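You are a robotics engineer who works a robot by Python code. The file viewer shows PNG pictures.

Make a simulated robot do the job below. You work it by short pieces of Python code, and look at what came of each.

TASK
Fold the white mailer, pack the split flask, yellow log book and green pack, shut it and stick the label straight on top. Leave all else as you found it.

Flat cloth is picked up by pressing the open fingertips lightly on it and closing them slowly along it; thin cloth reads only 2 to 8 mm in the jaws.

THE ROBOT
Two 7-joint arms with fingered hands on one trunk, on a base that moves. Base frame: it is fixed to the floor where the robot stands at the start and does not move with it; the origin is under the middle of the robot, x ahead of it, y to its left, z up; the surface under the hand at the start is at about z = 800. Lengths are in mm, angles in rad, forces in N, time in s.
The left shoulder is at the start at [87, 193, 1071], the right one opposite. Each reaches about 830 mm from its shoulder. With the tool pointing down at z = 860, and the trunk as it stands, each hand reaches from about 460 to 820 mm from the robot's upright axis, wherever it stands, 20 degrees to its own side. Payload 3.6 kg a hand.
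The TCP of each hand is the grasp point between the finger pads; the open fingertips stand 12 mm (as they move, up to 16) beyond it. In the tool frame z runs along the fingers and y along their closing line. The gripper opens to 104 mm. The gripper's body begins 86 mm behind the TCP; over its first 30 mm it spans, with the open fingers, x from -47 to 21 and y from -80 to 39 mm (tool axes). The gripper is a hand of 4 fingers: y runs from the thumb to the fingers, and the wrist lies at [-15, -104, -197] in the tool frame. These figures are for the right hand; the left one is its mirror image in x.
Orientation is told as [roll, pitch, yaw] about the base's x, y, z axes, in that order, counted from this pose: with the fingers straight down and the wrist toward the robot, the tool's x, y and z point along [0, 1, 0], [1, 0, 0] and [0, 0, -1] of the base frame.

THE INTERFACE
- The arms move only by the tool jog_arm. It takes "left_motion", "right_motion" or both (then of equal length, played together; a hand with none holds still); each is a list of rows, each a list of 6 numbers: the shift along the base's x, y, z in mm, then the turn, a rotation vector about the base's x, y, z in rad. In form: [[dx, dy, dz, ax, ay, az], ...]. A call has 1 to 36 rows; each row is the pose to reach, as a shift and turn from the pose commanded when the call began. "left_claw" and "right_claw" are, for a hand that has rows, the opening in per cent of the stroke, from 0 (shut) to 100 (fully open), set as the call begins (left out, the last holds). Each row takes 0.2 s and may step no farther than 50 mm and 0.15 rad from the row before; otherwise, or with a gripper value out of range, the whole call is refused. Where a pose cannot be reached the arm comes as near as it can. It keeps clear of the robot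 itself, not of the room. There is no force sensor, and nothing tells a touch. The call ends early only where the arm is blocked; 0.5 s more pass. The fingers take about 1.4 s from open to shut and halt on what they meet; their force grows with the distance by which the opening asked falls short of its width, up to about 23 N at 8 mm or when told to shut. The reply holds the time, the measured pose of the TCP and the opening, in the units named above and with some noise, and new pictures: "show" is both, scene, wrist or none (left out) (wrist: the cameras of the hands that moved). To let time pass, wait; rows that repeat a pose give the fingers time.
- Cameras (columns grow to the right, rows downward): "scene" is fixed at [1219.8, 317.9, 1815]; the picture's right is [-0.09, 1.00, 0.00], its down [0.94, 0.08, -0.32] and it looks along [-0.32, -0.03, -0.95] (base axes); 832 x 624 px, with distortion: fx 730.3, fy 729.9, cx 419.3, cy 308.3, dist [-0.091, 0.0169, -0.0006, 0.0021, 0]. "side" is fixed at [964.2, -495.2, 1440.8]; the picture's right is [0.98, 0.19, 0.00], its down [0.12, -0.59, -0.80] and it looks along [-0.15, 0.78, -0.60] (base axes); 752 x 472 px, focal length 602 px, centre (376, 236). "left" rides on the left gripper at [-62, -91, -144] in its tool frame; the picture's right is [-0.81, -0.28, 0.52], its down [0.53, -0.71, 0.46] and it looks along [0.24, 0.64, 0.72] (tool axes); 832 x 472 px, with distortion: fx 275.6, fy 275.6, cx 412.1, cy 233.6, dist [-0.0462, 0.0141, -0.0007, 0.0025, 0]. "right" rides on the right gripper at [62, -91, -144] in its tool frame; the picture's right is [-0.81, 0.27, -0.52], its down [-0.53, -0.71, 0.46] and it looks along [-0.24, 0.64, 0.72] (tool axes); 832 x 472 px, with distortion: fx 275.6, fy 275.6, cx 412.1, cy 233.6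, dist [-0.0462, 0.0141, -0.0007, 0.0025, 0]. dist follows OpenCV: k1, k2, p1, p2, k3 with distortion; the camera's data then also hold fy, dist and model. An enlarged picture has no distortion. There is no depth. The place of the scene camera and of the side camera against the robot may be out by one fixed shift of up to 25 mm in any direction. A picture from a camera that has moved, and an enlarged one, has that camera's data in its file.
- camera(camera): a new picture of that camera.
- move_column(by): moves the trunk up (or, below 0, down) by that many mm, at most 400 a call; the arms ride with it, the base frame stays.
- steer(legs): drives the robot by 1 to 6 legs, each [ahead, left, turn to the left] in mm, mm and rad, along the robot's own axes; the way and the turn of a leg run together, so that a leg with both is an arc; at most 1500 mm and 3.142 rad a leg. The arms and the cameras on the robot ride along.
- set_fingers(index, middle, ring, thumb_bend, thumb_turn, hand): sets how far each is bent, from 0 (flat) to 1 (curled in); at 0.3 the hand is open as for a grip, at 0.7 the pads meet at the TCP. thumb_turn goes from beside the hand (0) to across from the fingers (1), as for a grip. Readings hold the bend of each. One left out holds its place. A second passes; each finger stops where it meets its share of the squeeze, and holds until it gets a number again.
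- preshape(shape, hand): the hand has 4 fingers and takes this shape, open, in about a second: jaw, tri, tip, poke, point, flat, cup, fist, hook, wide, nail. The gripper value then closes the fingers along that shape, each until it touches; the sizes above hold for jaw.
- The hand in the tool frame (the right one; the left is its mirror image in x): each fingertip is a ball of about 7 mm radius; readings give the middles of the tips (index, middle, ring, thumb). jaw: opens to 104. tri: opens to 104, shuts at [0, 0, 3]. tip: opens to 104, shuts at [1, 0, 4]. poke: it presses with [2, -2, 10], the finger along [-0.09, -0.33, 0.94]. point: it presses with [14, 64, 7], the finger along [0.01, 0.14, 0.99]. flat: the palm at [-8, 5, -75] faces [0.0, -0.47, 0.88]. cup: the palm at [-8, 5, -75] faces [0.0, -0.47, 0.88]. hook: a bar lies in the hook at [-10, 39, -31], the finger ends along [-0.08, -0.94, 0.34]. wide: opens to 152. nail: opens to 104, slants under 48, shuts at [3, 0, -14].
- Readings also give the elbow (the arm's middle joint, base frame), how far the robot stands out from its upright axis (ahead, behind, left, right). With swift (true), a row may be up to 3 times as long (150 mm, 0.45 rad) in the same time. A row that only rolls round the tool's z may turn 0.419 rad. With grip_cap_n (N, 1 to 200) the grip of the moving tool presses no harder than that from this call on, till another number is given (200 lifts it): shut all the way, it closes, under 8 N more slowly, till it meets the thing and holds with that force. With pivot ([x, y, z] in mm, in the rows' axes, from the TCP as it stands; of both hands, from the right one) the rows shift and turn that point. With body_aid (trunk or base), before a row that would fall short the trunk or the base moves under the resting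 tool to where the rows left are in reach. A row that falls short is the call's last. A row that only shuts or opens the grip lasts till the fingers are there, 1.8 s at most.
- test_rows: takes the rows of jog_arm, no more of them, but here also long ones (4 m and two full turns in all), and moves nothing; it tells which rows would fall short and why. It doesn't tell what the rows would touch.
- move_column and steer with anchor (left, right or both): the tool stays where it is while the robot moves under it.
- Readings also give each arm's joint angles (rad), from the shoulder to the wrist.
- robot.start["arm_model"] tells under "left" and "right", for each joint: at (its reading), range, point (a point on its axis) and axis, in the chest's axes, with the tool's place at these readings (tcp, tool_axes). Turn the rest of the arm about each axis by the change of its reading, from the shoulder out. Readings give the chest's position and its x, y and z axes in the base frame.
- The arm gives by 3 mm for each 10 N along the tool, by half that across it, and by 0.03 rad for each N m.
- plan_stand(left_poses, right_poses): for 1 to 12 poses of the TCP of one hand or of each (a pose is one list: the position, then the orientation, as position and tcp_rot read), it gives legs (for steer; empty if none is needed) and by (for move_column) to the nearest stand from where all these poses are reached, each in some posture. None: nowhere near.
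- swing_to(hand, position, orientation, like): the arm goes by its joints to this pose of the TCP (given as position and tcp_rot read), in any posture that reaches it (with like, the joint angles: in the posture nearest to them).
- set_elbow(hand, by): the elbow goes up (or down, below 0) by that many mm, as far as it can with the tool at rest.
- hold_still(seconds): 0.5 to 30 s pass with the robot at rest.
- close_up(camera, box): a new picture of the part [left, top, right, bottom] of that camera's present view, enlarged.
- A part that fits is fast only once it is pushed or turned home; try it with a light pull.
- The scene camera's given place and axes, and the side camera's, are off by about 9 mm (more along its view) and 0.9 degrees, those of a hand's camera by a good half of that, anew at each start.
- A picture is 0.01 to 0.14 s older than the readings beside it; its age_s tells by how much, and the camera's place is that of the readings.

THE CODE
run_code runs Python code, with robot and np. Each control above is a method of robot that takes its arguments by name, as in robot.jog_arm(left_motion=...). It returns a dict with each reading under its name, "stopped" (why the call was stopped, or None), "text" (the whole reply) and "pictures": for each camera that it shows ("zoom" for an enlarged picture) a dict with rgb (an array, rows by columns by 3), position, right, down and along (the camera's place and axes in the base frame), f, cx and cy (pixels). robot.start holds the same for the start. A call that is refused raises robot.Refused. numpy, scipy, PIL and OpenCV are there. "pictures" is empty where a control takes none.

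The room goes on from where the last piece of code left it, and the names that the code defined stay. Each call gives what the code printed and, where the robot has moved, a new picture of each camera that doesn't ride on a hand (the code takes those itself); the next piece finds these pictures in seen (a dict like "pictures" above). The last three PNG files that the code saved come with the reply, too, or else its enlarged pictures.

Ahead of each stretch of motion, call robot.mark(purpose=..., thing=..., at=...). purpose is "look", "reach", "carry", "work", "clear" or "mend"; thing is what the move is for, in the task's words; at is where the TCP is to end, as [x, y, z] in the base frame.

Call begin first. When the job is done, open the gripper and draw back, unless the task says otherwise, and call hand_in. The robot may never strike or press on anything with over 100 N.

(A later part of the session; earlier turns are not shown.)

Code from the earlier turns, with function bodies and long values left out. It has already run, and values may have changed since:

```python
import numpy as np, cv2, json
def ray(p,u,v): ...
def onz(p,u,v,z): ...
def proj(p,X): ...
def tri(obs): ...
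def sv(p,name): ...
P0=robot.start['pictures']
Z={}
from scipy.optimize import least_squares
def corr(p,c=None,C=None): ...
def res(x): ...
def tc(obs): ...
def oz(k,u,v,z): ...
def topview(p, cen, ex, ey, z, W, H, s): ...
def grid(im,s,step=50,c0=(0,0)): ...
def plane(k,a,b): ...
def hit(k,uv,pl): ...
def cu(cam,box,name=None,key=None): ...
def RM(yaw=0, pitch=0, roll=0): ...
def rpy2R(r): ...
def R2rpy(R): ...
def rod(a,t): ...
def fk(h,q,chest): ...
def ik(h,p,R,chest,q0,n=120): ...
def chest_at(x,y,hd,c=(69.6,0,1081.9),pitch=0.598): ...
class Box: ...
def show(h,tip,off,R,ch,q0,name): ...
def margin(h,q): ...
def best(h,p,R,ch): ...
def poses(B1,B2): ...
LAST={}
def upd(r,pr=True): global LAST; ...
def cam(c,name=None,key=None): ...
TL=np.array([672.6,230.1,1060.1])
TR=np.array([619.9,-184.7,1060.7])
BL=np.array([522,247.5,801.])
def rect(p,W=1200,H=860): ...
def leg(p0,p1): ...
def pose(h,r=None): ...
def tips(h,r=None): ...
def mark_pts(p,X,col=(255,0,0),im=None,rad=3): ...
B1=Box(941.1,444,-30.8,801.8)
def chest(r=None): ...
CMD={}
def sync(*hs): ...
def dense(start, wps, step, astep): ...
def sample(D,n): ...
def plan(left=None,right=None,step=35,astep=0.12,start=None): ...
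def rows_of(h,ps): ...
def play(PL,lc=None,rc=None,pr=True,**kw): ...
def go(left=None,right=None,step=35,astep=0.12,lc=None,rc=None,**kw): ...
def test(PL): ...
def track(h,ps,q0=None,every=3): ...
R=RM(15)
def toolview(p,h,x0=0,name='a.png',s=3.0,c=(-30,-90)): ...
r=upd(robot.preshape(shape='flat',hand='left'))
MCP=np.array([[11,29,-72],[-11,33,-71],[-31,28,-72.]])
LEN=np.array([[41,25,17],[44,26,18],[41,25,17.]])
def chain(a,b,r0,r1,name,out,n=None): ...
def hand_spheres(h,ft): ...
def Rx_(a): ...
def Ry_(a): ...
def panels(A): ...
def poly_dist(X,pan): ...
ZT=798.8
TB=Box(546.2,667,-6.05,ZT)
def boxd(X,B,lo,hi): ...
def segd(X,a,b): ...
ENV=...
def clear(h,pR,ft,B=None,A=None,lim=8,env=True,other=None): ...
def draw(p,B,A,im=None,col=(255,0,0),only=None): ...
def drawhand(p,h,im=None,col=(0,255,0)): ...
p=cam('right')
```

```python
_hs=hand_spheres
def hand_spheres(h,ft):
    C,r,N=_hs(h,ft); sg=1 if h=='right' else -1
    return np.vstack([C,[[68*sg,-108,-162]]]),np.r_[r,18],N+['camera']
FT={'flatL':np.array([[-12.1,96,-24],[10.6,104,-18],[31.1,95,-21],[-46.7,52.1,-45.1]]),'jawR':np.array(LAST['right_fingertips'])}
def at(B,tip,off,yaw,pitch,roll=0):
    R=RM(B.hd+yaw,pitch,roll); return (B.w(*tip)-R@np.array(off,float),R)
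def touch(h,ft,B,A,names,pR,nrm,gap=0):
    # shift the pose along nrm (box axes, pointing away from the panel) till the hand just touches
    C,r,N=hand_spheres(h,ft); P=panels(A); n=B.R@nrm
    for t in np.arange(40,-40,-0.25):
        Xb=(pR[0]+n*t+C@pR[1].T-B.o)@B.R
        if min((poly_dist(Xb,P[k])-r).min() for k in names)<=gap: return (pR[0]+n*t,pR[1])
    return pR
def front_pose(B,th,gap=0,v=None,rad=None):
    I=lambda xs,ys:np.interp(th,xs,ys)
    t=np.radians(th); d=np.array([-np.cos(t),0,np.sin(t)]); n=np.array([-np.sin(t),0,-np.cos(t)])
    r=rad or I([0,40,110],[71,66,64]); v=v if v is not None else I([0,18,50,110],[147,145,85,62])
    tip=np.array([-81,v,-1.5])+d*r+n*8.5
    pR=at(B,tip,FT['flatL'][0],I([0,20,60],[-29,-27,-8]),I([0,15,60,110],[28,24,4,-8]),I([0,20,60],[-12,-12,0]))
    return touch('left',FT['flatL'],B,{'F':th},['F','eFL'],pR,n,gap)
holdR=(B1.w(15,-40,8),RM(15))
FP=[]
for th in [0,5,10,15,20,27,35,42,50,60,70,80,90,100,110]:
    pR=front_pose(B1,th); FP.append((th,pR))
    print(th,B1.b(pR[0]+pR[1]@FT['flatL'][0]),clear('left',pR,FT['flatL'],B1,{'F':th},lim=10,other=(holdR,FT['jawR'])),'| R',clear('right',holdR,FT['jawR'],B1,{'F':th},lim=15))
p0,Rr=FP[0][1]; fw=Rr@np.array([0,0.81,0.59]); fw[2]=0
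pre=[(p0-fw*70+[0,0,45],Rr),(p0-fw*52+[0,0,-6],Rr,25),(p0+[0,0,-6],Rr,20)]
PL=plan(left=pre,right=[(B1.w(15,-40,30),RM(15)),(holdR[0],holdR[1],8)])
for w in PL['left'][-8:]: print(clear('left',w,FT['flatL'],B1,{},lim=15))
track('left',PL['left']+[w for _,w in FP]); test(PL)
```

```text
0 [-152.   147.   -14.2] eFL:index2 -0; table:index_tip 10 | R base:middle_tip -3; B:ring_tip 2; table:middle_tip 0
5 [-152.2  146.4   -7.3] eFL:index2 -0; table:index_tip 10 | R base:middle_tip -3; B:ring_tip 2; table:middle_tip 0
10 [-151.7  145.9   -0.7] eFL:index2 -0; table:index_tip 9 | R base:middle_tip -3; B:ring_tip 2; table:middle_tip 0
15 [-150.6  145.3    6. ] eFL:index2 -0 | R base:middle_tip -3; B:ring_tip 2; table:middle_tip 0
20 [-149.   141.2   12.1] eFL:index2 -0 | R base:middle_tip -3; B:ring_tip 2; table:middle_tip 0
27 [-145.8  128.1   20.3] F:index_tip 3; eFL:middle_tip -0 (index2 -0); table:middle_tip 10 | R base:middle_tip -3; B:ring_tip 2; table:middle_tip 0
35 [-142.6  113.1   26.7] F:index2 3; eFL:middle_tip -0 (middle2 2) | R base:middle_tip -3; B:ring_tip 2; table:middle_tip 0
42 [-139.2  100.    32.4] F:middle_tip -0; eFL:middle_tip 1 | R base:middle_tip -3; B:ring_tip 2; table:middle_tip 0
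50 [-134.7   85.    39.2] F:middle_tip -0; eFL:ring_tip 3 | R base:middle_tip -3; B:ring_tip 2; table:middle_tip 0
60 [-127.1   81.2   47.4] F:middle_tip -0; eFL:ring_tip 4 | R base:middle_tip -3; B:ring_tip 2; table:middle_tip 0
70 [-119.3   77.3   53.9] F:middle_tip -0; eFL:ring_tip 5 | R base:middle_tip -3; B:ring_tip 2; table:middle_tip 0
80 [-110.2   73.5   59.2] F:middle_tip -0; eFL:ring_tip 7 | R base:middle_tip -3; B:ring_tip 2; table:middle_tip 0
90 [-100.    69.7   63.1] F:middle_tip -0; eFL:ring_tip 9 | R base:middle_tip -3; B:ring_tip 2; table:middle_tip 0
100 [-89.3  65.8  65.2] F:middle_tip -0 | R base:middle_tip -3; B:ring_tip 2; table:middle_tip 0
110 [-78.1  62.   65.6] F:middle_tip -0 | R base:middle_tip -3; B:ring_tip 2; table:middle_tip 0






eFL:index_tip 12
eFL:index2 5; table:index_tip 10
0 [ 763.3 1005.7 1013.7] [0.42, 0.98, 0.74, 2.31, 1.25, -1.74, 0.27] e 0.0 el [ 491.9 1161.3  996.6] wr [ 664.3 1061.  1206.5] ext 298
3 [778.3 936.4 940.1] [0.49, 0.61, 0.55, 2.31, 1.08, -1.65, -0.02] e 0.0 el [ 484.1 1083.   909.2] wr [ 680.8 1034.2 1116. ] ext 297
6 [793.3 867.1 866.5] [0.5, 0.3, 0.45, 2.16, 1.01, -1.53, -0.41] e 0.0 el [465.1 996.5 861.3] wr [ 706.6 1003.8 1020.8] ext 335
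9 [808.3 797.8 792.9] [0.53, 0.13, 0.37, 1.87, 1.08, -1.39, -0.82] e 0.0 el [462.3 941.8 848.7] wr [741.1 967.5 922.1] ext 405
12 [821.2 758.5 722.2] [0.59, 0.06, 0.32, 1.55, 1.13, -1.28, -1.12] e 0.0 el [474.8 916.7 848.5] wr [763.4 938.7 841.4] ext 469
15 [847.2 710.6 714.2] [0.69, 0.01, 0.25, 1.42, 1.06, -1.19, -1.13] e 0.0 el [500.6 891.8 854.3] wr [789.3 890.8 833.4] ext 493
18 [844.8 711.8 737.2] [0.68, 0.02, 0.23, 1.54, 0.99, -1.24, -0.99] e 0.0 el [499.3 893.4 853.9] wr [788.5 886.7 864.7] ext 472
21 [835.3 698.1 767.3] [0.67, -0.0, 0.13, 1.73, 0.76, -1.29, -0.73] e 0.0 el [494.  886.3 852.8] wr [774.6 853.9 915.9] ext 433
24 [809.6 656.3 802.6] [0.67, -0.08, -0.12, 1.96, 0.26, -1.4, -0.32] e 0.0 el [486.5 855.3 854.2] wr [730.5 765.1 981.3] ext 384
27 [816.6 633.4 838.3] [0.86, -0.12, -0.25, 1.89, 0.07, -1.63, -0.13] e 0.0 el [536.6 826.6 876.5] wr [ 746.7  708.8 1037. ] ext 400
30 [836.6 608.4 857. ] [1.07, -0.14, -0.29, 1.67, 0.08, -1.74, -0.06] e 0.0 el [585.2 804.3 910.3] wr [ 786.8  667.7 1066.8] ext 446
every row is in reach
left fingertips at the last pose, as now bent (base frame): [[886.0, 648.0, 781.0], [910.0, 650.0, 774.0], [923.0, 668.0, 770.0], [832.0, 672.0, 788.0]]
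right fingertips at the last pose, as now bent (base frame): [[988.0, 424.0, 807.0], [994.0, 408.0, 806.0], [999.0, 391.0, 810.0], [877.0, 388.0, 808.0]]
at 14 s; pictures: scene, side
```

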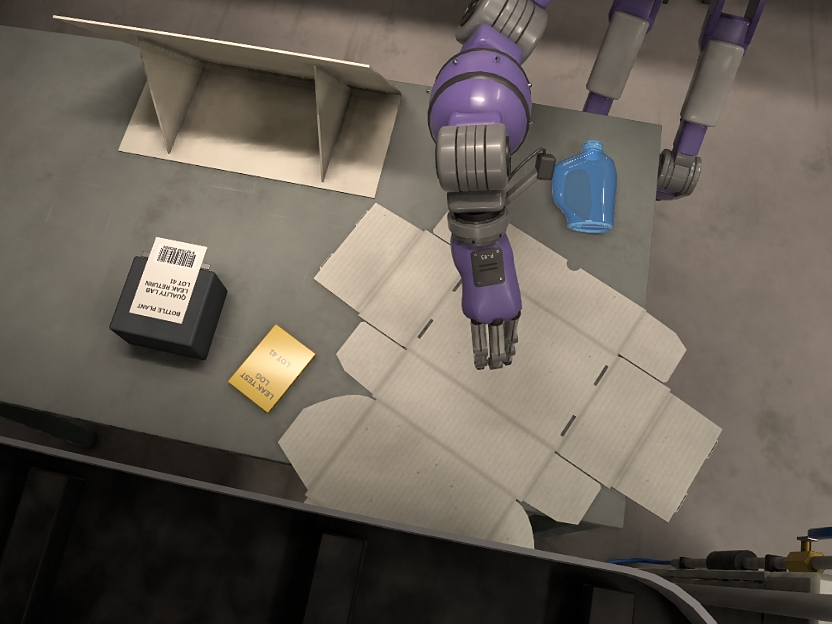

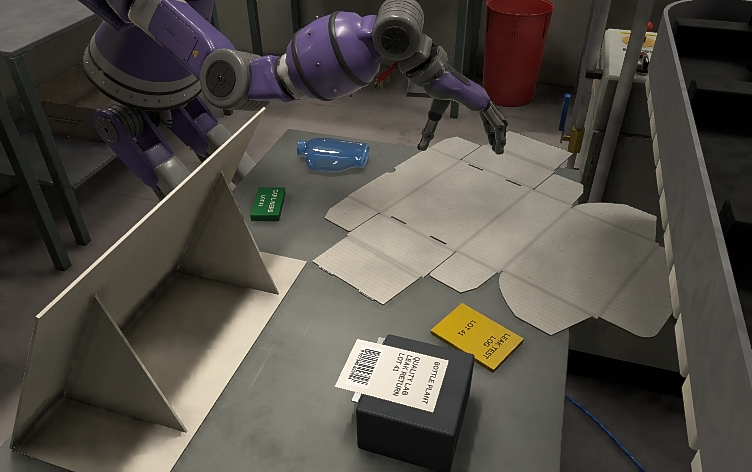

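```python
robot.mark(purpose='reach',thing='white mailer front wall',at=PL['left'][-1][0].tolist())
r=play(PL); print(r['right_fingertips'],r['left_fingertips']); print(tips('right'),tips('left'))
cam('left','a.png'); cu('scene',[560,230,800,460],'b.png')
```

```text
t 17.9 rows 16
  left [846.2 709.7 714. ] err [-1.  -0.9 -0.2] [-0.3 -0.1 -0.2] w 0.0 bend [0.01, 0.0, 0.0, 0.7, 0.0] q [0.67, 0.33, -0.14, 1.42, 1.37, -0.87, -0.99] el [512.8, 976.8, 868.2]
  right [935.5 403.1 812.5] err [2.  1.1 2.7] [-0.  -0.7  0.1] w 103.4 bend [0.3, 0.3, 0.3, 0.3, 0.97] q [1.4, 0.24, -0.36, 0.93, 0.68, -1.13, -0.41] el [550.6, 404.2, 986.6]
[[5.9, 58.3, 3.3], [-10.9, 58.6, 4.0], [-27.6, 60.0, -0.3], [0.8, -58.8, 2.2]] [[-12.1, 93.0, -21.4], [10.0, 105.8, -18.6], [33.4, 96.6, -23.9], [-40.8, 57.7, -47.1]]
[[ 990.3  424.   809.9]
 [ 995.   407.9  809.2]
 [1000.6  392.1  813.6]
 [ 878.6  388.5  809.6]] [[883.2 648.2 778.1]
 [908.8 648.5 777. ]
 [923.4 669.1 772.3]
 [838.3 672.3 789.9]]
at 18 s; pictures: scene, side, a.png, b.png
```

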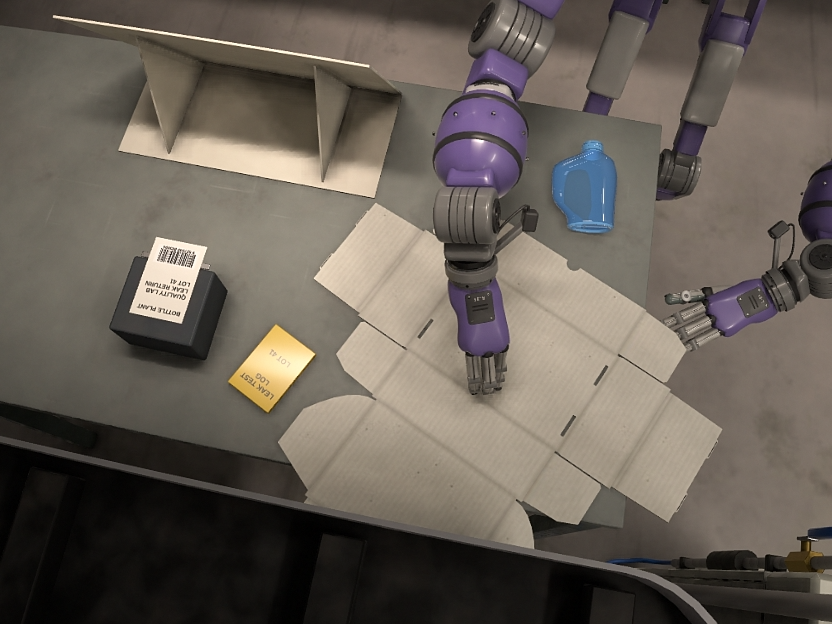

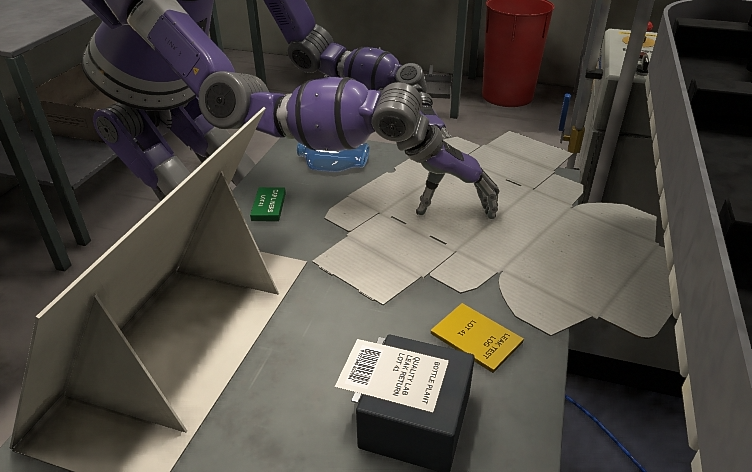

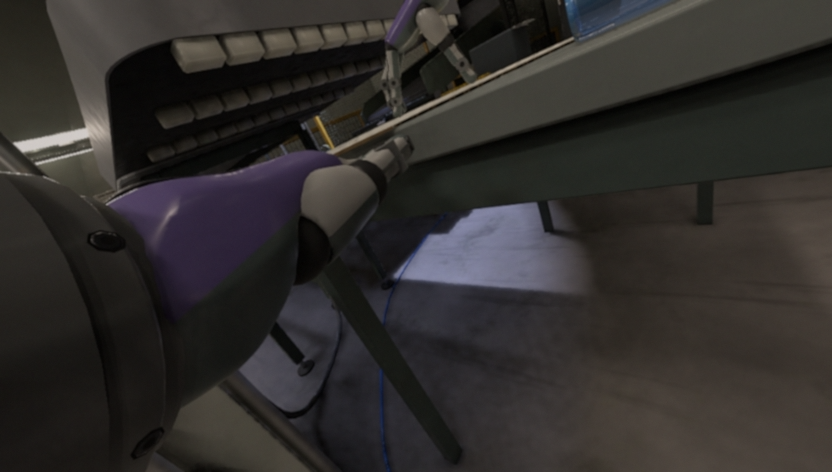

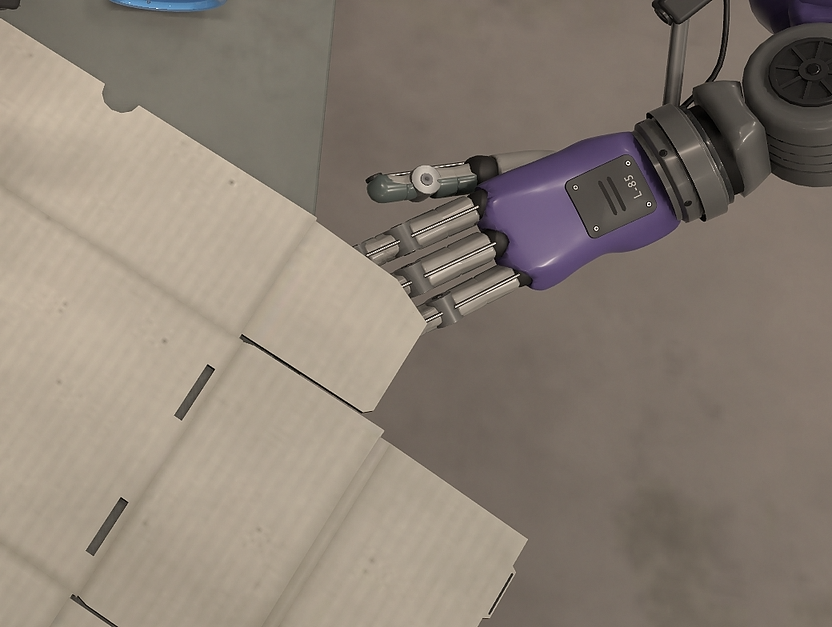

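```python
FT['flatL']=np.array(LAST['left_fingertips']); B1.o[2]=802.2
FP=[(th,front_pose(B1,th)) for th in [0,5,10,15,20,27,35,42,50,60,70,80,90,100,110]]
for th,pR in FP: print(th,clear('left',pR,FT['flatL'],B1,{'F':th},lim=7))
robot.mark(purpose='work',thing='white mailer front wall',at=FP[-1][1][0].tolist())
go(left=[w for th,w in FP if th<=42],step=14,astep=0.1)
p=cu('scene',[420,170,760,450]); sv(draw(p,B1,{'F':42},only=['F','eFL','eFR','base']),'a.png')
p=cam('right'); sv(draw(p,B1,{'F':42},only=['F','eFL','eFR','base']),'b.png')
```

```text
0 eFL:index2 -0
5 eFL:index2 -0
10 eFL:index2 -0
15 eFL:index2 -0
20 eFL:middle_tip -0 (index2 0)
27 eFL:middle_tip -0 (middle2 2)
35 F:middle_tip 2; eFL:middle_tip -0 (middle2 3)
42 F:middle_tip -0; eFL:ring_tip 1
50 F:middle_tip -0; eFL:ring_tip 2
60 F:middle_tip -0; eFL:ring_tip 3
70 F:middle_tip -0; eFL:ring_tip 4
80 F:middle_tip -0; eFL:ring_tip 5
90 F:middle_tip -0
100 F:middle_tip -0
110 F:middle_tip -0
t 20.2 rows 8
  left [817.1 671.9 788.4] err [ 0.1 -0.4 -0.9] [-0.2  0.7  0.8] w 96.2 bend [0.01, 0.0, 0.0, 0.7, 0.0] q [0.7, 0.28, -0.3, 1.9, 0.56, -1.16, -0.11] el [516.6, 958.8, 864.7]
at 20 s; pictures: scene, side, a.png, b.png
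```

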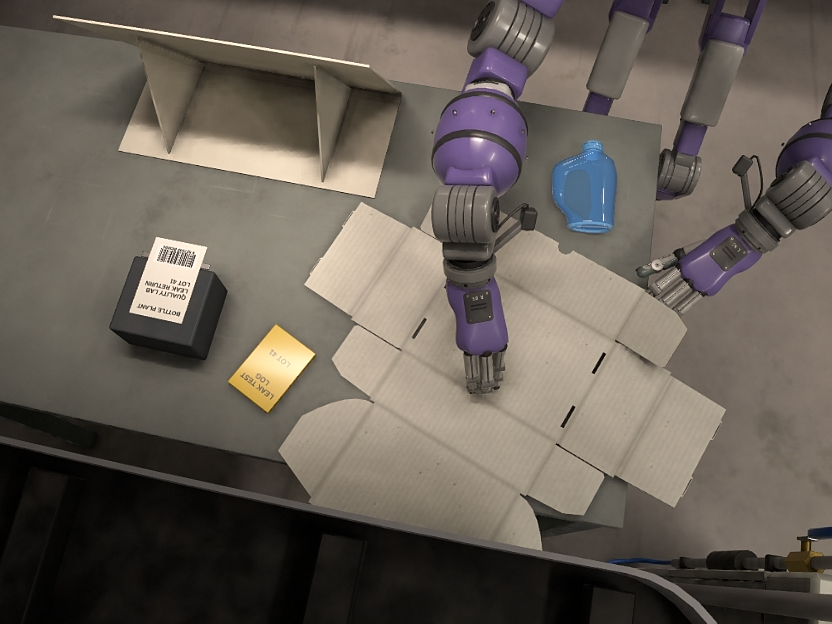

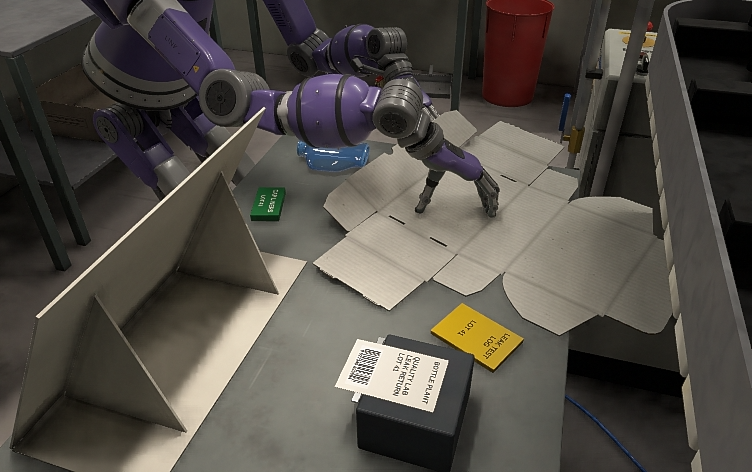

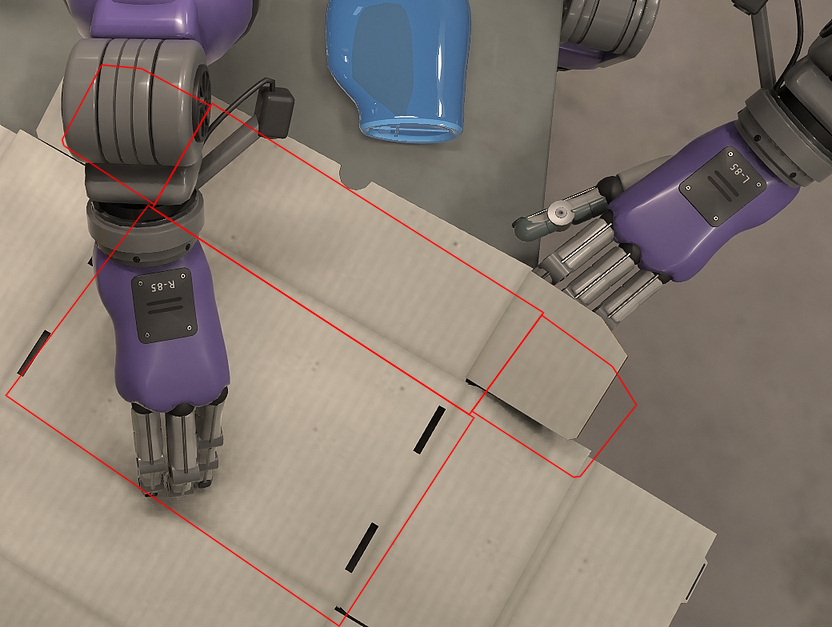

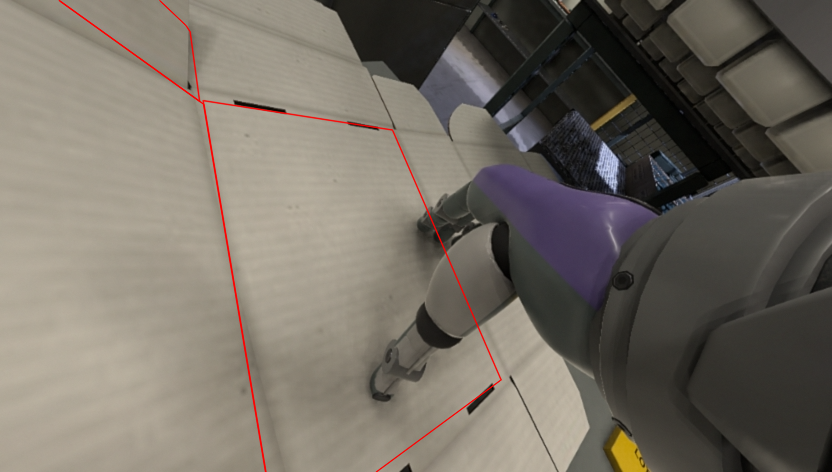

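```python
print(LAST['right_position'],CMD['right'][0],LAST['right_fingertips'],LAST['left_fingertips'],LAST['right_bend'])
cu('scene',[270,180,740,560],'a.png','A'); cu('side',[290,90,690,350],'b.png','B'); cam('left','c.png','C')
```

```text
[934.6, 400.6, 819.2] [933.5 402.  809.8] [[5.9, 58.3, 3.3], [-10.9, 58.6, 4.0], [-27.6, 60.0, -0.3], [-2.9, -62.6, -0.3]] [[-10.9, 95.9, -26.7], [11.2, 106.1, -20.1], [33.4, 96.6, -23.9], [-40.8, 57.7, -47.1]] [0.3, 0.3, 0.3, 0.34, 0.99]
at 20 s; pictures: a.png, b.png, c.png
```

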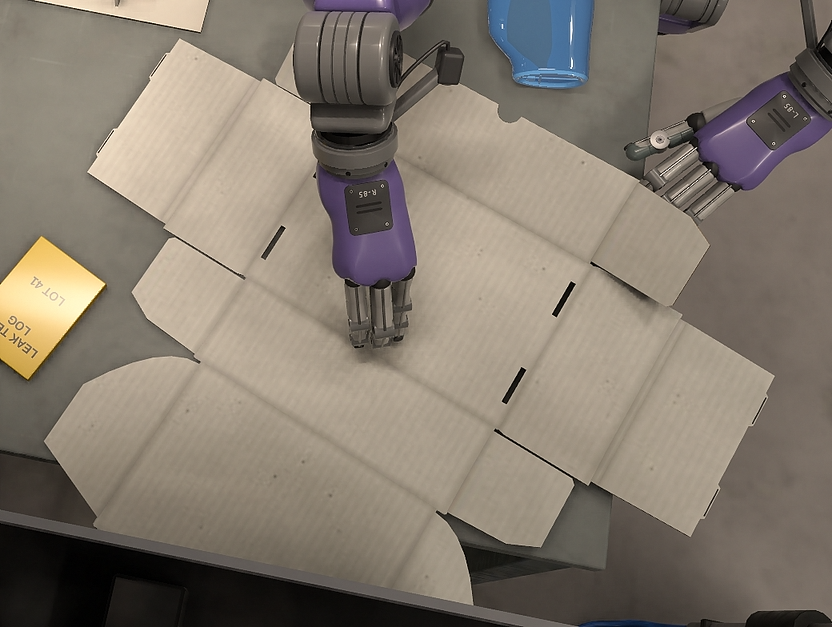

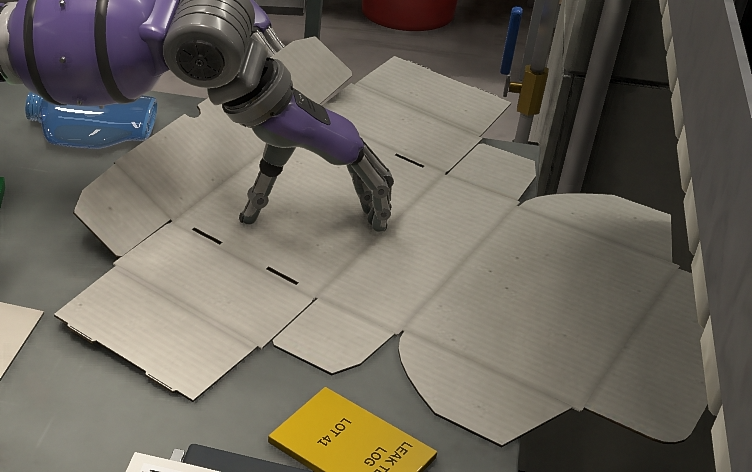

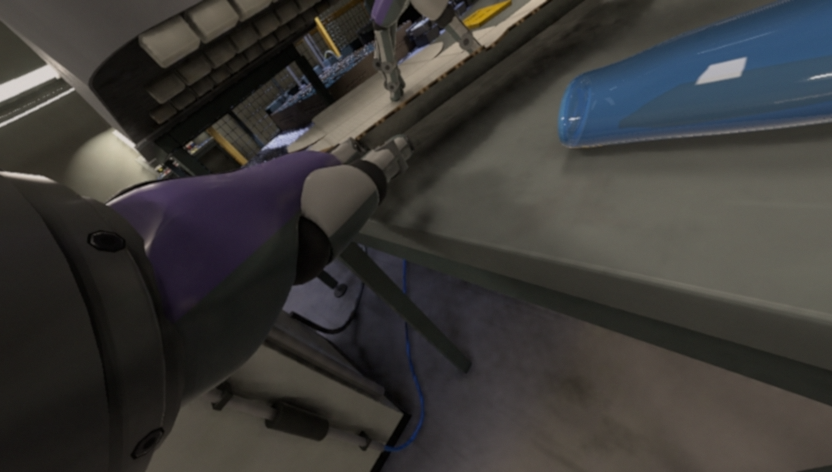

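```python
FEAT={}
for S,sg in(('L',1),('R',-1)):
    FEAT['in%sf'%S]=('i'+S,80.7,-75.4); FEAT['in%sb'%S]=('i'+S,80.7,75.4); FEAT['ow%sf'%S]=('o'+S,83.3,-82.5); FEAT['ow%sb'%S]=('o'+S,83.3,82.5)
    FEAT['sl%sf'%S]=('base',-43,119*sg); FEAT['sl%sb'%S]=('base',43,119*sg)
    for w,W in(('f','F'),('b','B')):
        FEAT['e%s%s1'%(S,w)]=('e'+W+S,77,65); FEAT['e%s%s2'%(S,w)]=('e'+W+S,52.3,77.4); FEAT['e%s%s0'%(S,w)]=('e'+W+S,76,4)
        FEAT[w+'w'+S]=(W,82.7,122.6*sg); FEAT[w+'c'+S]=('base',-82.5 if w=='f' else 82.5,122.5*sg)
    FEAT['d%s1'%S]=('d'+S,75,126.5); FEAT['d%s2'%S]=('d'+S,75,70.5); FEAT['lid'+S]=('lid',159,115*sg); FEAT['lid0'+S]=('lid',1,115*sg); FEAT['tk'+S]=('tuck',77,88*sg)
FEAT['notchL']=('F',82.7,10.5); FEAT['notchR']=('F',82.7,-10.5)
def feat(B,A,n,P=None):
    P=P or panels(A); k,s_,t_=FEAT[n] if isinstance(n,str) else n; o,a,b,_=P[k]; return B.w(*(o+a*s_+b*t_+np.array([0,0,1.5])))
def fit(obs,B,A,free,tilt=False,pose_free=True):
    def mk(x):
        b=Box(B.o[0]+x[0],B.o[1]+x[1],B.hd+x[2],B.o[2]+x[3]); b.R=b.R@Rx_(x[4])@Ry_(x[5]); a=dict(A); a.update({k:A.get(k,0)+v for k,v in zip(free,x[6:])}); return b,a
    Q={k:corr(Z[k]) for k in obs}
    def f(x):
        b,a=mk(x); P=panels(a); r=[]
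        for k,d in obs.items():
            for n,uv in d.items(): r+=list(proj(Q[k],feat(b,a,n,P))[0]-uv)
        r+=list(x[:3]*(0.01 if pose_free else 30))+list(x[3:6]*(0.01 if tilt else 30))+list(x[6:]*0.003)
        return np.array(r)
    s_=least_squares(f,np.zeros(6+len(free)),loss='soft_l1',f_scale=2); b,a=mk(s_.x)
    print('box',b.o,round(b.hd,2),'tilt',s_.x[4:6],{k:round(v,1) for k,v in a.items()})
    r=f(s_.x); i=0; bad=[]
    for k,d in obs.items():
        for n in d:
            if np.hypot(*r[i:i+2])>3: bad.append((k,n,np.round(r[i:i+2]).tolist()))
            i+=2
    print('rms %.1f'%np.sqrt(np.mean(r[:i]**2)),bad); return b,a
obs={'A':dict(inRf=(180,39),inRb=(88,174),owRf=(264,78),owRb=(164,225),slRb=(273,242),eRb1=(132,291),eRb2=(146,317),dR1=(44,441),dR2=(82,385),slLf=(564,299),slLb=(514,385),inLf=(774,377),inLb=(693,536),owLb=(589,484),eLb1=(540,546),eLb2=(505,543),eLf1=(709,245),eLf2=(685,212),fwL=(643,182),notchL=(521,120),notchR=(499,104)),
'B':dict(inRf=(55,314),inRb=(194,398),owRf=(113,264),owRb=(262,348),slRf=(207,236),slRb=(282,275),eRb1=(333,372),eRb2=(360,364),dR1=(503,443),dR2=(436,413),slLb=(409,161),inLf=(394,57),inLb=(510,103),eLb1=(535,163),eRf1=(74,208),eRf2=(80,193),eLf1=(313,37))}
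Bt,At=fit(obs,B1,{'F':20},['F','eFL','eFR','oL','oR','iL','iR','B','lid'],tilt=True)
print(clear('left',pose('left'),LAST['left_fingertips'],Bt,At),'|',clear('right',pose('right'),LAST['right_fingertips'],Bt,At))
print([Bt.b(t) for t in tips('left')],[Bt.b(t) for t in tips('right')]); print(LAST['chest position'],LAST['right_tcp_rot'],LAST['right_joint angles'])
```

```text
box [935.1 436.  811.5] -27.5 tilt [1.1 3.9] {'F': np.float64(19.7), 'eFL': np.float64(23.5), 'eFR': np.float64(4.9), 'oL': np.float64(2.6), 'oR': np.float64(0.2), 'iL': np.float64(-3.2), 'iR': np.float64(2.1), 'B': np.float64(3.5), 'lid': np.float64(1.2)}
rms 1.4 [('A', 'inLb', [-3.0, -0.0]), ('A', 'eLf2', [4.0, 3.0]), ('A', 'fwL', [-5.0, -1.0])]
F:index3 -7 (index2 -6); eFL:index2 -9 | base:thumb_tip 0; B:ring_tip 7
[array([-133. ,  120.6,   11.9]), array([-114.8,  137.2,    6.1]), array([-117. ,  161.5,    4.9]), array([-182.4,  107.6,   24.1])] [array([54.3, 12.4,  7.9]), array([65.9,  0.2,  8.5]), array([ 77.9, -11. ,  14. ]), array([-28.6, -76.1,   7.6])]
[349.5, 721.6, 1166.5] [-0.01, -0.001, 0.267] [1.412, 0.241, -0.368, 0.923, 0.681, -1.152, -0.414]
at 20 s; pictures: none, as the robot has not moved
```

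```python
FT['flatL']=np.array(LAST['left_fingertips']); B1=Box(934.5,436,-27.5,802.2)
def front_pose2(B,th,v,rad=64,gap=0):
    I=lambda xs,ys:np.interp(th,xs,ys)
    t=np.radians(th); d=np.array([-np.cos(t),0,np.sin(t)]); n=np.array([-np.sin(t),0,-np.cos(t)])
    pR=at(B,np.array([-81,v,-1.5])+d*rad+n*8.5,FT['flatL'][0],I([42,65,110],[-19,-10,-8]),I([42,60,110],[12,4,-8]),I([42,60],[-5,0]))
    return touch('left',FT['flatL'],B,{'F':th},['F'],pR,n,gap)
print(B1.b(tips('left')[0]))
W=[front_pose2(B1,48,108,62),front_pose2(B1,56,96,63),front_pose2(B1,65,86)]
for w in W: print(B1.b(w[0]+w[1]@FT['flatL'][0]))
holdR=(np.array([934,401.5,802.]),RM(15,2))
PL=plan(left=W,step=9,astep=0.08); PL['right']=[(CMD['right'][0]*0.5+holdR[0]*0.5,RM(15,1))]+[holdR]*(len(PL['left'])-1)
play(PL); print(LAST['right_fingertips'],tips('right'),LAST['chest position'])
p=cu('scene',[420,170,760,450],key='A'); sv(draw(p,B1,{'F':65},only=['F','eFL','eFR','base']),'a.png')
p=cu('side',[290,90,690,350],key='B'); sv(draw(p,B1,{'F':65},only=['F','eFL','eFR','base']),'b.png')
```

```text
[-131.3  120.5   32.6]
[-134.6  108.    33.7]
[-131.2   96.    40.7]
[-125.    86.    48.6]
t 22.3 rows 6
  left [794.1 638.1 820. ] err [-0.9  1.9  0.6] [0.  0.6 0.3] w 96.2 bend [0.0, 0.01, 0.0, 0.7, 0.0] q [0.87, 0.21, -0.53, 1.97, 0.24, -1.49, 0.26] el [556.8, 918.2, 875.5]
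  right [936.5 402.8 812. ] err [ 2.5  1.3 10. ] [-0.4 -0.2 -0.1] w 97.3 bend [0.3, 0.3, 0.3, 0.35, 0.97] q [1.38, 0.24, -0.36, 0.95, 0.69, -1.11, -0.41] el [549.4, 403.7, 981.8]
[[5.9, 58.3, 3.3], [-11.7, 59.8, 4.2], [-27.6, 60.0, -0.3], [1.7, -59.4, 1.9]] [[ 991.4  423.5  810.8]
 [ 997.4  406.9  810. ]
 [1001.5  391.6  814.7]
 [ 878.8  389.1  808. ]] [350.6, 721.3, 1165.6]
at 23 s; pictures: scene, side, a.png, b.png
```

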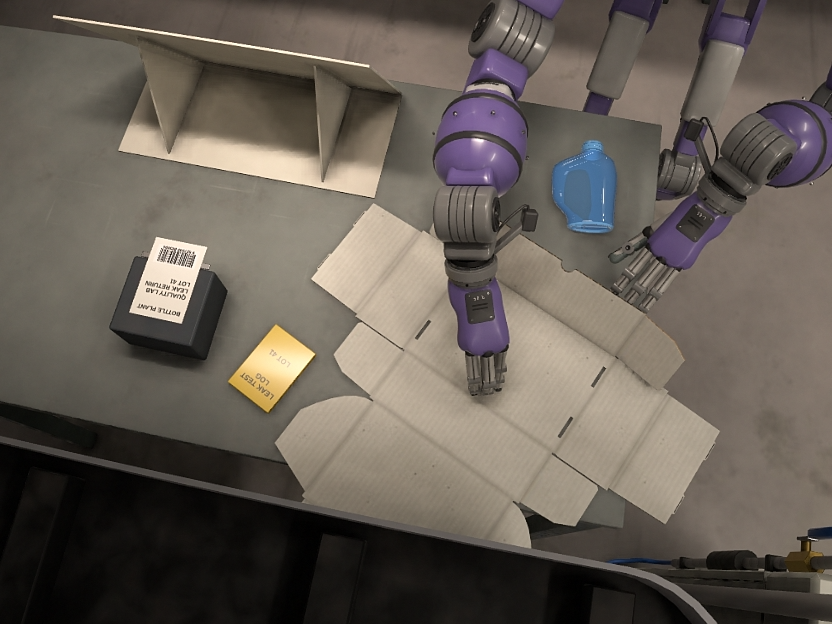

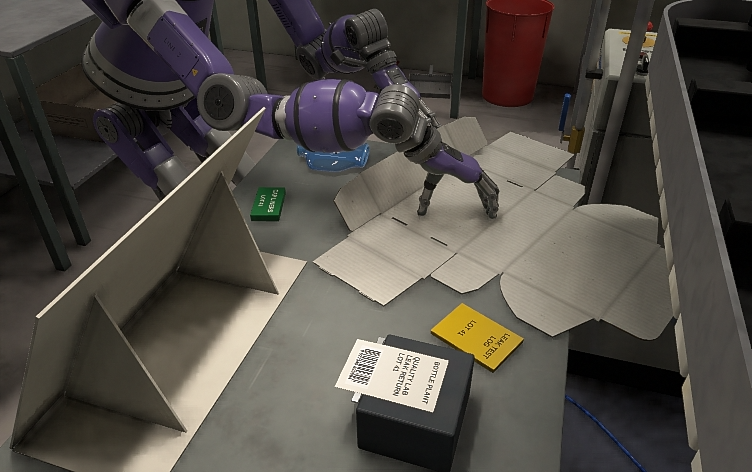

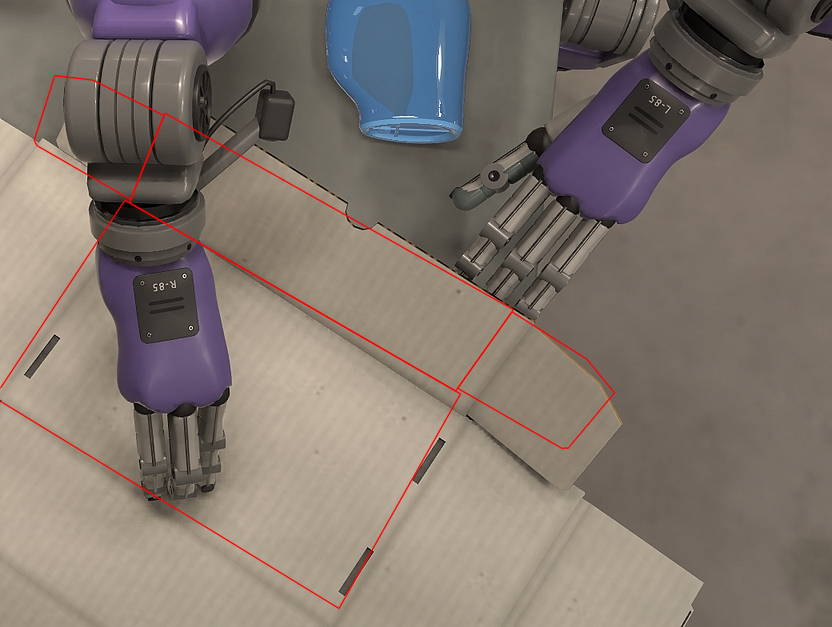

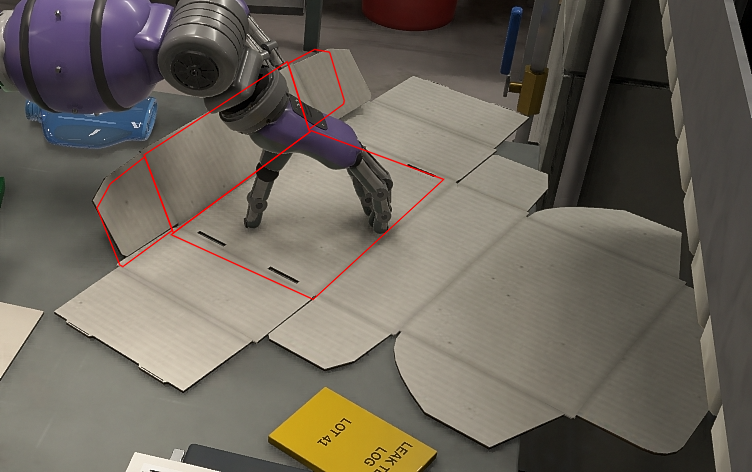

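```python
from scipy.ndimage import map_coordinates, gaussian_filter
def edge_samples(stepmm=9):
    P=panels({}); S=[]
    for k,(o,a,b,poly) in P.items():
        if k in('bL','bR'): continue
        segs=[(poly[i],poly[(i+1)%len(poly)]) for i in range(len(poly))]
        if k=='base':
            segs=[]
            for su in(1,-1):
                for s2 in(1,-1): segs+=[((26*su,116.5*s2),(60*su,116.5*s2)),((26*su,121.5*s2),(60*su,121.5*s2)),((26*su,118*s2),(26*su,120*s2)),((60*su,118*s2),(60*su,120*s2))]
        for p,q in segs:
            p=np.array(p,float);q=np.array(q,float)
            if k!='base' and p[0]==0 and q[0]==0: continue
            hinge=(k in('F','B','lid') and p[1]==q[1]) or (k in('B','lid','oL','oR') and p[0]==q[0])
            L=np.linalg.norm(q-p); n=max(1,int(L/stepmm))
            for t in (np.arange(n)+0.5)/n:
                c=p+(q-p)*t
                if k=='F' and abs(c[1])<13: continue
                S.append((k,c,(q-p)/L,0.3 if hinge else 1.0))
    return S
ES=edge_samples(); EK=np.array([e[0] for e in ES]); EC=np.array([e[1] for e in ES]); ED=np.array([e[2] for e in ES]); EW=np.array([e[3] for e in ES])
def edges3(B,A):
    P=panels(A); X=np.zeros((len(ES),3)); D=X.copy()
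    for k,(o,a,b,_) in P.items():
        m=EK==k; X[m]=o+EC[m,:1]*a+EC[m,1:]*b+(np.array([0,0,1.5]) if k=='base' else 0); D[m]=ED[m,:1]*a+ED[m,1:]*b
    return B.o+X@B.R.T,D@B.R.T,P
def arm_spheres():
    Cs=[];rs=[]
    for h in('left','right'):
        C,r,_=hand_spheres(h,LAST[h+'_fingertips']); p,R=pose(h); X=p+C@R.T; Cs.append(X); rs.append(r+2)
        w=p+R@np.array([-15 if h=='right' else 15,-104,-197.]); e=np.array(LAST[h+'_elbow'])
        Cs.append(np.array([w+(e-w)*t for t in(0.2,0.35,0.5,0.7,0.85,1)])); rs.append(np.array([55,60,58,45,45,48.]))
    return np.vstack(Cs),np.concatenate(rs)
def visible(q,B,X,P):
    o=q['position']; d=X-o; L=np.linalg.norm(d,axis=1); d=d/L[:,None]; vis=(d@q['along'])>0.3
    C,r=arm_spheres()
    if q['cam'] in('left','right'): m=np.linalg.norm(C-o,axis=1)>r+12; C=C[m]; r=r[m]
    t=d@(C-o).T; d2=((C-o)**2).sum(1)-t**2; vis&=~((d2<r**2)&(t<L[:,None])&(t>0)).any(1)
    ob=B.b(o); db=d@B.R
    for k,pan in P.items():
        n=np.cross(pan[1],pan[2]); tt=((pan[0]-ob)@n)/(db@n+1e-9); H=ob+db*tt[:,None]
        vis&=~((poly_dist(H,pan)<-1.4)&(tt<L-6)&(tt>0)&(EK!=k))
    for z in(1005,1070,1128):
        H=o+d*((z-o[2])/(d[:,2]+1e-9))[:,None]
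        if o[2]>z: vis&=~((H[:,0]>1160+0.107*H[:,1])&(H[:,1]<600)&(X[:,2]<z))
    return vis
def efit(keys,B,A,free,tilt=False,pose_free=True,rng=(9,6,4,2.5,1.5),pr=True,use=None):
    Q=[corr(Z[k]) for k in keys]; G=[gaussian_filter(q['rgb'].astype(float),(1,1,0)) for q in Q]
    def mk(x):
        b=Box(B.o[0]+x[0],B.o[1]+x[1],B.hd+x[2],B.o[2]+x[3]); b.R=b.R@Rx_(x[4])@Ry_(x[5]); a=dict(A); a.update({k:float(A.get(k,0)+v) for k,v in zip(free,x[6:])}); return b,a
    x=np.zeros(6+len(free))
    for mm in rng:
        b,a=mk(x); X,D,P=edges3(b,a); M=[]
        for q,g in zip(Q,G):
            uv=proj(q,X); tn=proj(q,X+D)-uv; ln=np.linalg.norm(tn,axis=1); tn/=ln[:,None]+1e-9; nn=np.stack([-tn[:,1],tn[:,0]],1)
            sc=q['f']/np.maximum((X-q['position'])@q['along'],30); H,W=g.shape[:2]
            ok=visible(q,b,X,P)&(uv[:,0]>8)&(uv[:,0]<W-8)&(uv[:,1]>8)&(uv[:,1]<H-8)&(ln>0.3*sc)
            if use: ok&=np.isin(EK,use)
            idx=np.where(ok)[0]
            if not len(idx): M.append(None); continue
            ts=np.linspace(-1,1,41)[None]*(mm*sc[idx,None]+1.5); pts=uv[idx,None]+ts[...,None]*nn[idx,None]; gr=0
            for c in range(3):
                dd=0
                for off in(-2,0,2):
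                    p1=pts+nn[idx,None]+off*tn[idx,None];p2=pts-nn[idx,None]+off*tn[idx,None]
                    dd=dd+map_coordinates(g[...,c],[p1[...,1],p1[...,0]],order=1)-map_coordinates(g[...,c],[p2[...,1],p2[...,0]],order=1)
                gr=gr+np.abs(dd)/9
            j=(np.minimum(gr,25+gr*0.15)*np.exp(-0.5*np.linspace(-1,1,41)**2)).argmax(1); ar=np.arange(len(idx))
            M.append((idx,pts[ar,j],nn[idx],np.clip(gr[ar,j]/14,0,1)*EW[idx]/sc[idx]))
        def f(x):
            b,a=mk(x); X,_,_=edges3(b,a); r=[]
            for q,m in zip(Q,M):
                if m is not None: r.append(((proj(q,X[m[0]])-m[1])*m[2]).sum(1)*m[3])
            r+=[x[:3]*(0.02 if pose_free else 100),x[3:6]*(0.05 if tilt else 100),x[6:]*0.02]
            return np.concatenate(r)
        s_=least_squares(f,x,loss='cauchy',f_scale=max(0.8,mm/3),max_nfev=15); x=s_.x
    b,a=mk(x)
    if pr: print('box',b.o,round(b.hd,2),'tilt',x[4:6],{k:round(v,1) for k,v in a.items()},'cost %.0f n %d'%(s_.cost,len(s_.fun)))
    return b,a
def dots(key,B,A,name):
    q=corr(Z[key]); X,D,P=edges3(B,A); v=visible(q,B,X,P); im=q['rgb'].copy()
    for uv in proj(q,X[v]):
        if np.all(np.abs(uv)<3000): cv2.circle(im,(int(uv[0]*8),int(uv[1]*8)),12,(255,0,0),-1,cv2.LINE_AA,3)
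    sv(im,name)
def boxof(camn,B,A,pad=15,only=None):
    X,_,_=edges3(B,A)
    if only: X=X[np.isin(EK,only)]
    uv=proj(corr(P0[camn]),X); H,W=P0[camn]['rgb'].shape[:2]
    return [max(0,uv[:,0].min()-pad),max(0,uv[:,1].min()-pad),min(W,uv[:,0].max()+pad),min(H,uv[:,1].max()+pad)]
def look(B,A,free,only=None,hand=(),save=True,**kw):
    cu('scene',boxof('scene',B,A,only=only),key='A'); cu('side',boxof('side',B,A,only=only),key='B'); ks=['A','B']
    for h in hand: cam(h,key=h); ks.append(h)
    b,a=efit(ks,B,A,free,**kw)
    if save:
        for k,n in zip(ks,'abc'): dots(k,b,a,n+'.png')
    return b,a
Bx,AN=look(Box(940,440,-31,802.2),{'F':60,'eFL':10},['F','eFL','eFR'],hand=['right'])
print(clear('left',pose('left'),LAST['left_fingertips'],Bx,AN))
```

```text
box [943.  439.5 804. ] -31.0 tilt [-0. -0.] {'F': 54.5, 'eFL': 12.4, 'eFR': 0.1} cost 95 n 988
F:middle_tip 5; eFL:ring_tip 7
at 25 s; pictures: a.png, b.png, c.png
```

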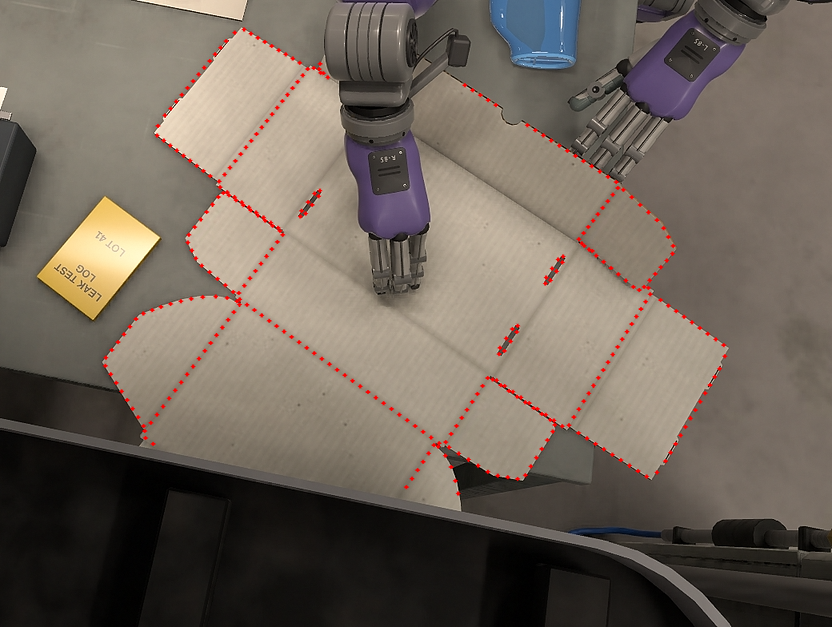

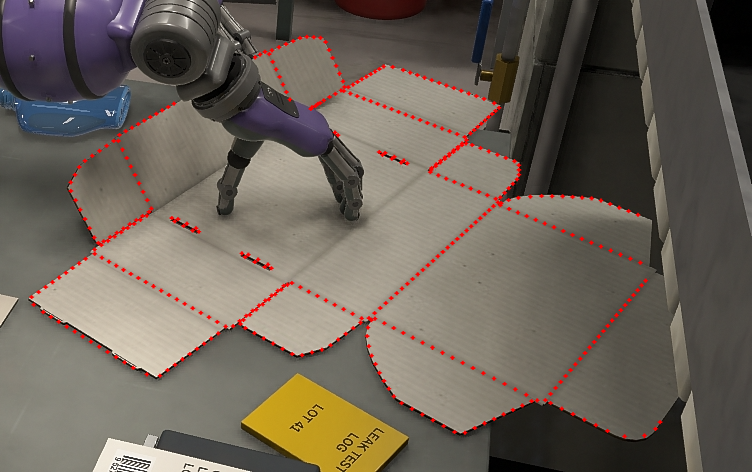

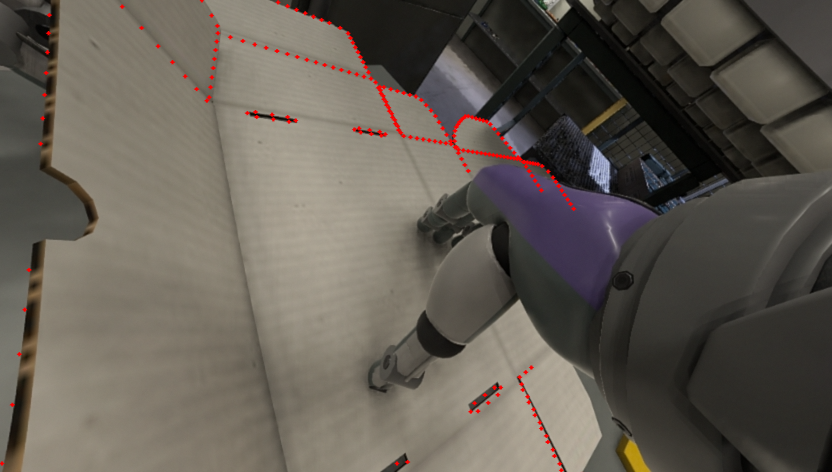

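```python
def edges3(B,A,campos=None):
    P=panels(A); X=np.zeros((len(ES),3)); D=X.copy(); cb=None if campos is None else B.b(campos)
    for k,(o,a,b,_) in P.items():
        m=EK==k; n=np.cross(a,b); off=0 if cb is None else 1.5*n*np.sign((cb-o)@n)
        X[m]=o+EC[m,:1]*a+EC[m,1:]*b+off; D[m]=ED[m,:1]*a+ED[m,1:]*b
    return B.o+X@B.R.T,D@B.R.T,P
def efit(keys,B,A,free,tilt=False,pose_free=True,rng=(9,6,4,2.5,1.5),pr=True,use=None):
    Q=[corr(Z[k]) for k in keys]; G=[gaussian_filter(q['rgb'].astype(float),(1,1,0)) for q in Q]
    mask=np.r_[[pose_free]*3,[tilt]*3,[True]*len(free)].astype(bool)
    def mk(y):
        x=np.zeros(len(mask)); x[mask]=y
        b=Box(B.o[0]+x[0],B.o[1]+x[1],B.hd+x[2],B.o[2]+x[3]); b.R=b.R@Rx_(x[4])@Ry_(x[5]); b.tilt=x[4:6]; a=dict(A); a.update({k:float(A.get(k,0)+v) for k,v in zip(free,x[6:])}); return b,a
    x=np.zeros(mask.sum())
    for mm in rng:
        b,a=mk(x); M=[]
        for q,g in zip(Q,G):
            X,D,P=edges3(b,a,q['position'])
            uv=proj(q,X); tn=proj(q,X+D)-uv; ln=np.linalg.norm(tn,axis=1); tn/=ln[:,None]+1e-9; nn=np.stack([-tn[:,1],tn[:,0]],1)
            sc=q['f']/np.maximum((X-q['position'])@q['along'],30); H,W=g.shape[:2]
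            ok=visible(q,b,X,P)&(uv[:,0]>8)&(uv[:,0]<W-8)&(uv[:,1]>8)&(uv[:,1]<H-8)&(ln>0.3*sc)
            if use: ok&=np.isin(EK,use)
            idx=np.where(ok)[0]
            if not len(idx): M.append(None); continue
            ts=np.linspace(-1,1,41)[None]*(mm*sc[idx,None]+1.5); pts=uv[idx,None]+ts[...,None]*nn[idx,None]; gr=0
            for c in range(3):
                dd=0
                for off in(-2,0,2):
                    p1=pts+nn[idx,None]+off*tn[idx,None];p2=pts-nn[idx,None]+off*tn[idx,None]
                    dd=dd+map_coordinates(g[...,c],[p1[...,1],p1[...,0]],order=1)-map_coordinates(g[...,c],[p2[...,1],p2[...,0]],order=1)
                gr=gr+np.abs(dd)/9
            j=(np.minimum(gr,25+gr*0.15)*np.exp(-0.5*np.linspace(-1,1,41)**2)).argmax(1); ar=np.arange(len(idx))
            M.append((idx,pts[ar,j],nn[idx],np.clip(gr[ar,j]/14,0,1)*EW[idx]/sc[idx]*(0.6 if q['cam'] in('left','right') else 1)))
        def f(x):
            b,a=mk(x); r=[]
            for q,m in zip(Q,M):
                if m is not None: r.append(((proj(q,edges3(b,a,q['position'])[0][m[0]])-m[1])*m[2]).sum(1)*m[3])
            return np.concatenate(r+[x*0.02])
        s_=least_squares(f,x,loss='cauchy',f_scale=max(0.8,mm/3),max_nfev=12); x=s_.x
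    b,a=mk(x)
    if pr: print('box',b.o,round(b.hd,2),'tilt',b.tilt,{k:round(v,1) for k,v in a.items()},'cost %.0f n %d'%(s_.cost,len(s_.fun)))
    return b,a
def dots(key,B,A,name):
    q=corr(Z[key]); X,D,P=edges3(B,A,q['position']); v=visible(q,B,X,P); im=q['rgb'].copy()
    for uv in proj(q,X[v]):
        if np.all(np.abs(uv)<3000): cv2.circle(im,(int(uv[0]*8),int(uv[1]*8)),9,(255,0,0),-1,cv2.LINE_AA,3)
    sv(im,name)
Bx,AN=efit(['A','B'],Box(943,439.5,-31,802.0),AN,['F','eFL','eFR'])
print(clear('left',pose('left'),LAST['left_fingertips'],Bx,AN))
def both(PL):
    n=len(next(iter(PL.values())))
    for h in('left','right'):
        if h not in PL: PL[h]=[CMD[h]]*n
    return PL
W=[front_pose2(Bx,th,v) for th,v in[(68,80),(80,78),(90,76),(100,75),(110,75)]]
print(clear('right',pose('right'),LAST['right_fingertips'],Bx,{'F':112},lim=20), clear('left',W[-1],FT['flatL'],Bx,{'F':110},other=(pose('right'),LAST['right_fingertips'])))
robot.mark(purpose='work',thing='white mailer front wall',at=W[-1][0].tolist())
play(both(plan(left=W,step=10,astep=0.08)))
Bx,AN=look(Bx,dict(AN,F=108),['F','eFL','eFR'])
print(clear('left',pose('left'),LAST['left_fingertips'],Bx,AN))
```

```text
box [942.9 440.3 802. ] -31.0 tilt [0. 0.] {'F': 52.2, 'eFL': 13.1, 'eFR': 0.2} cost 68 n 774
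F:ring_tip 1; eFL:ring_tip 4
base:thumb_tip -2; F:thumb1 15; B:ring_tip 7; table:thumb_tip 2 F:middle_tip -0; eFL:ring_tip 7
t 26.8 rows 8
  left [840.5 618.4 858. ] err [-2.4  1.9  2.8] [0.2 0.1 0. ] w 96.2 bend [0.0, 0.0, 0.0, 0.7, 0.0] q [1.24, 0.2, -0.65, 1.66, 0.48, -1.63, 0.31] el [646.2, 892.2, 942.7]
  right [936.9 401.9 813. ] err [ 2.9  0.4 11. ] [-0.7  0.2  0.3] w 94.1 bend [0.3, 0.3, 0.3, 0.38, 0.99] q [1.39, 0.24, -0.36, 0.94, 0.69, -1.12, -0.42] el [551.4, 406.1, 982.9]
box [940.3 438.  802. ] -32.43 tilt [0. 0.] {'F': 99.8, 'eFL': 10.4, 'eFR': -3.4} cost 79 n 765
F:middle_tip -6; eFL:ring_tip 1
at 27 s; pictures: scene, side, a.png, b.png
```

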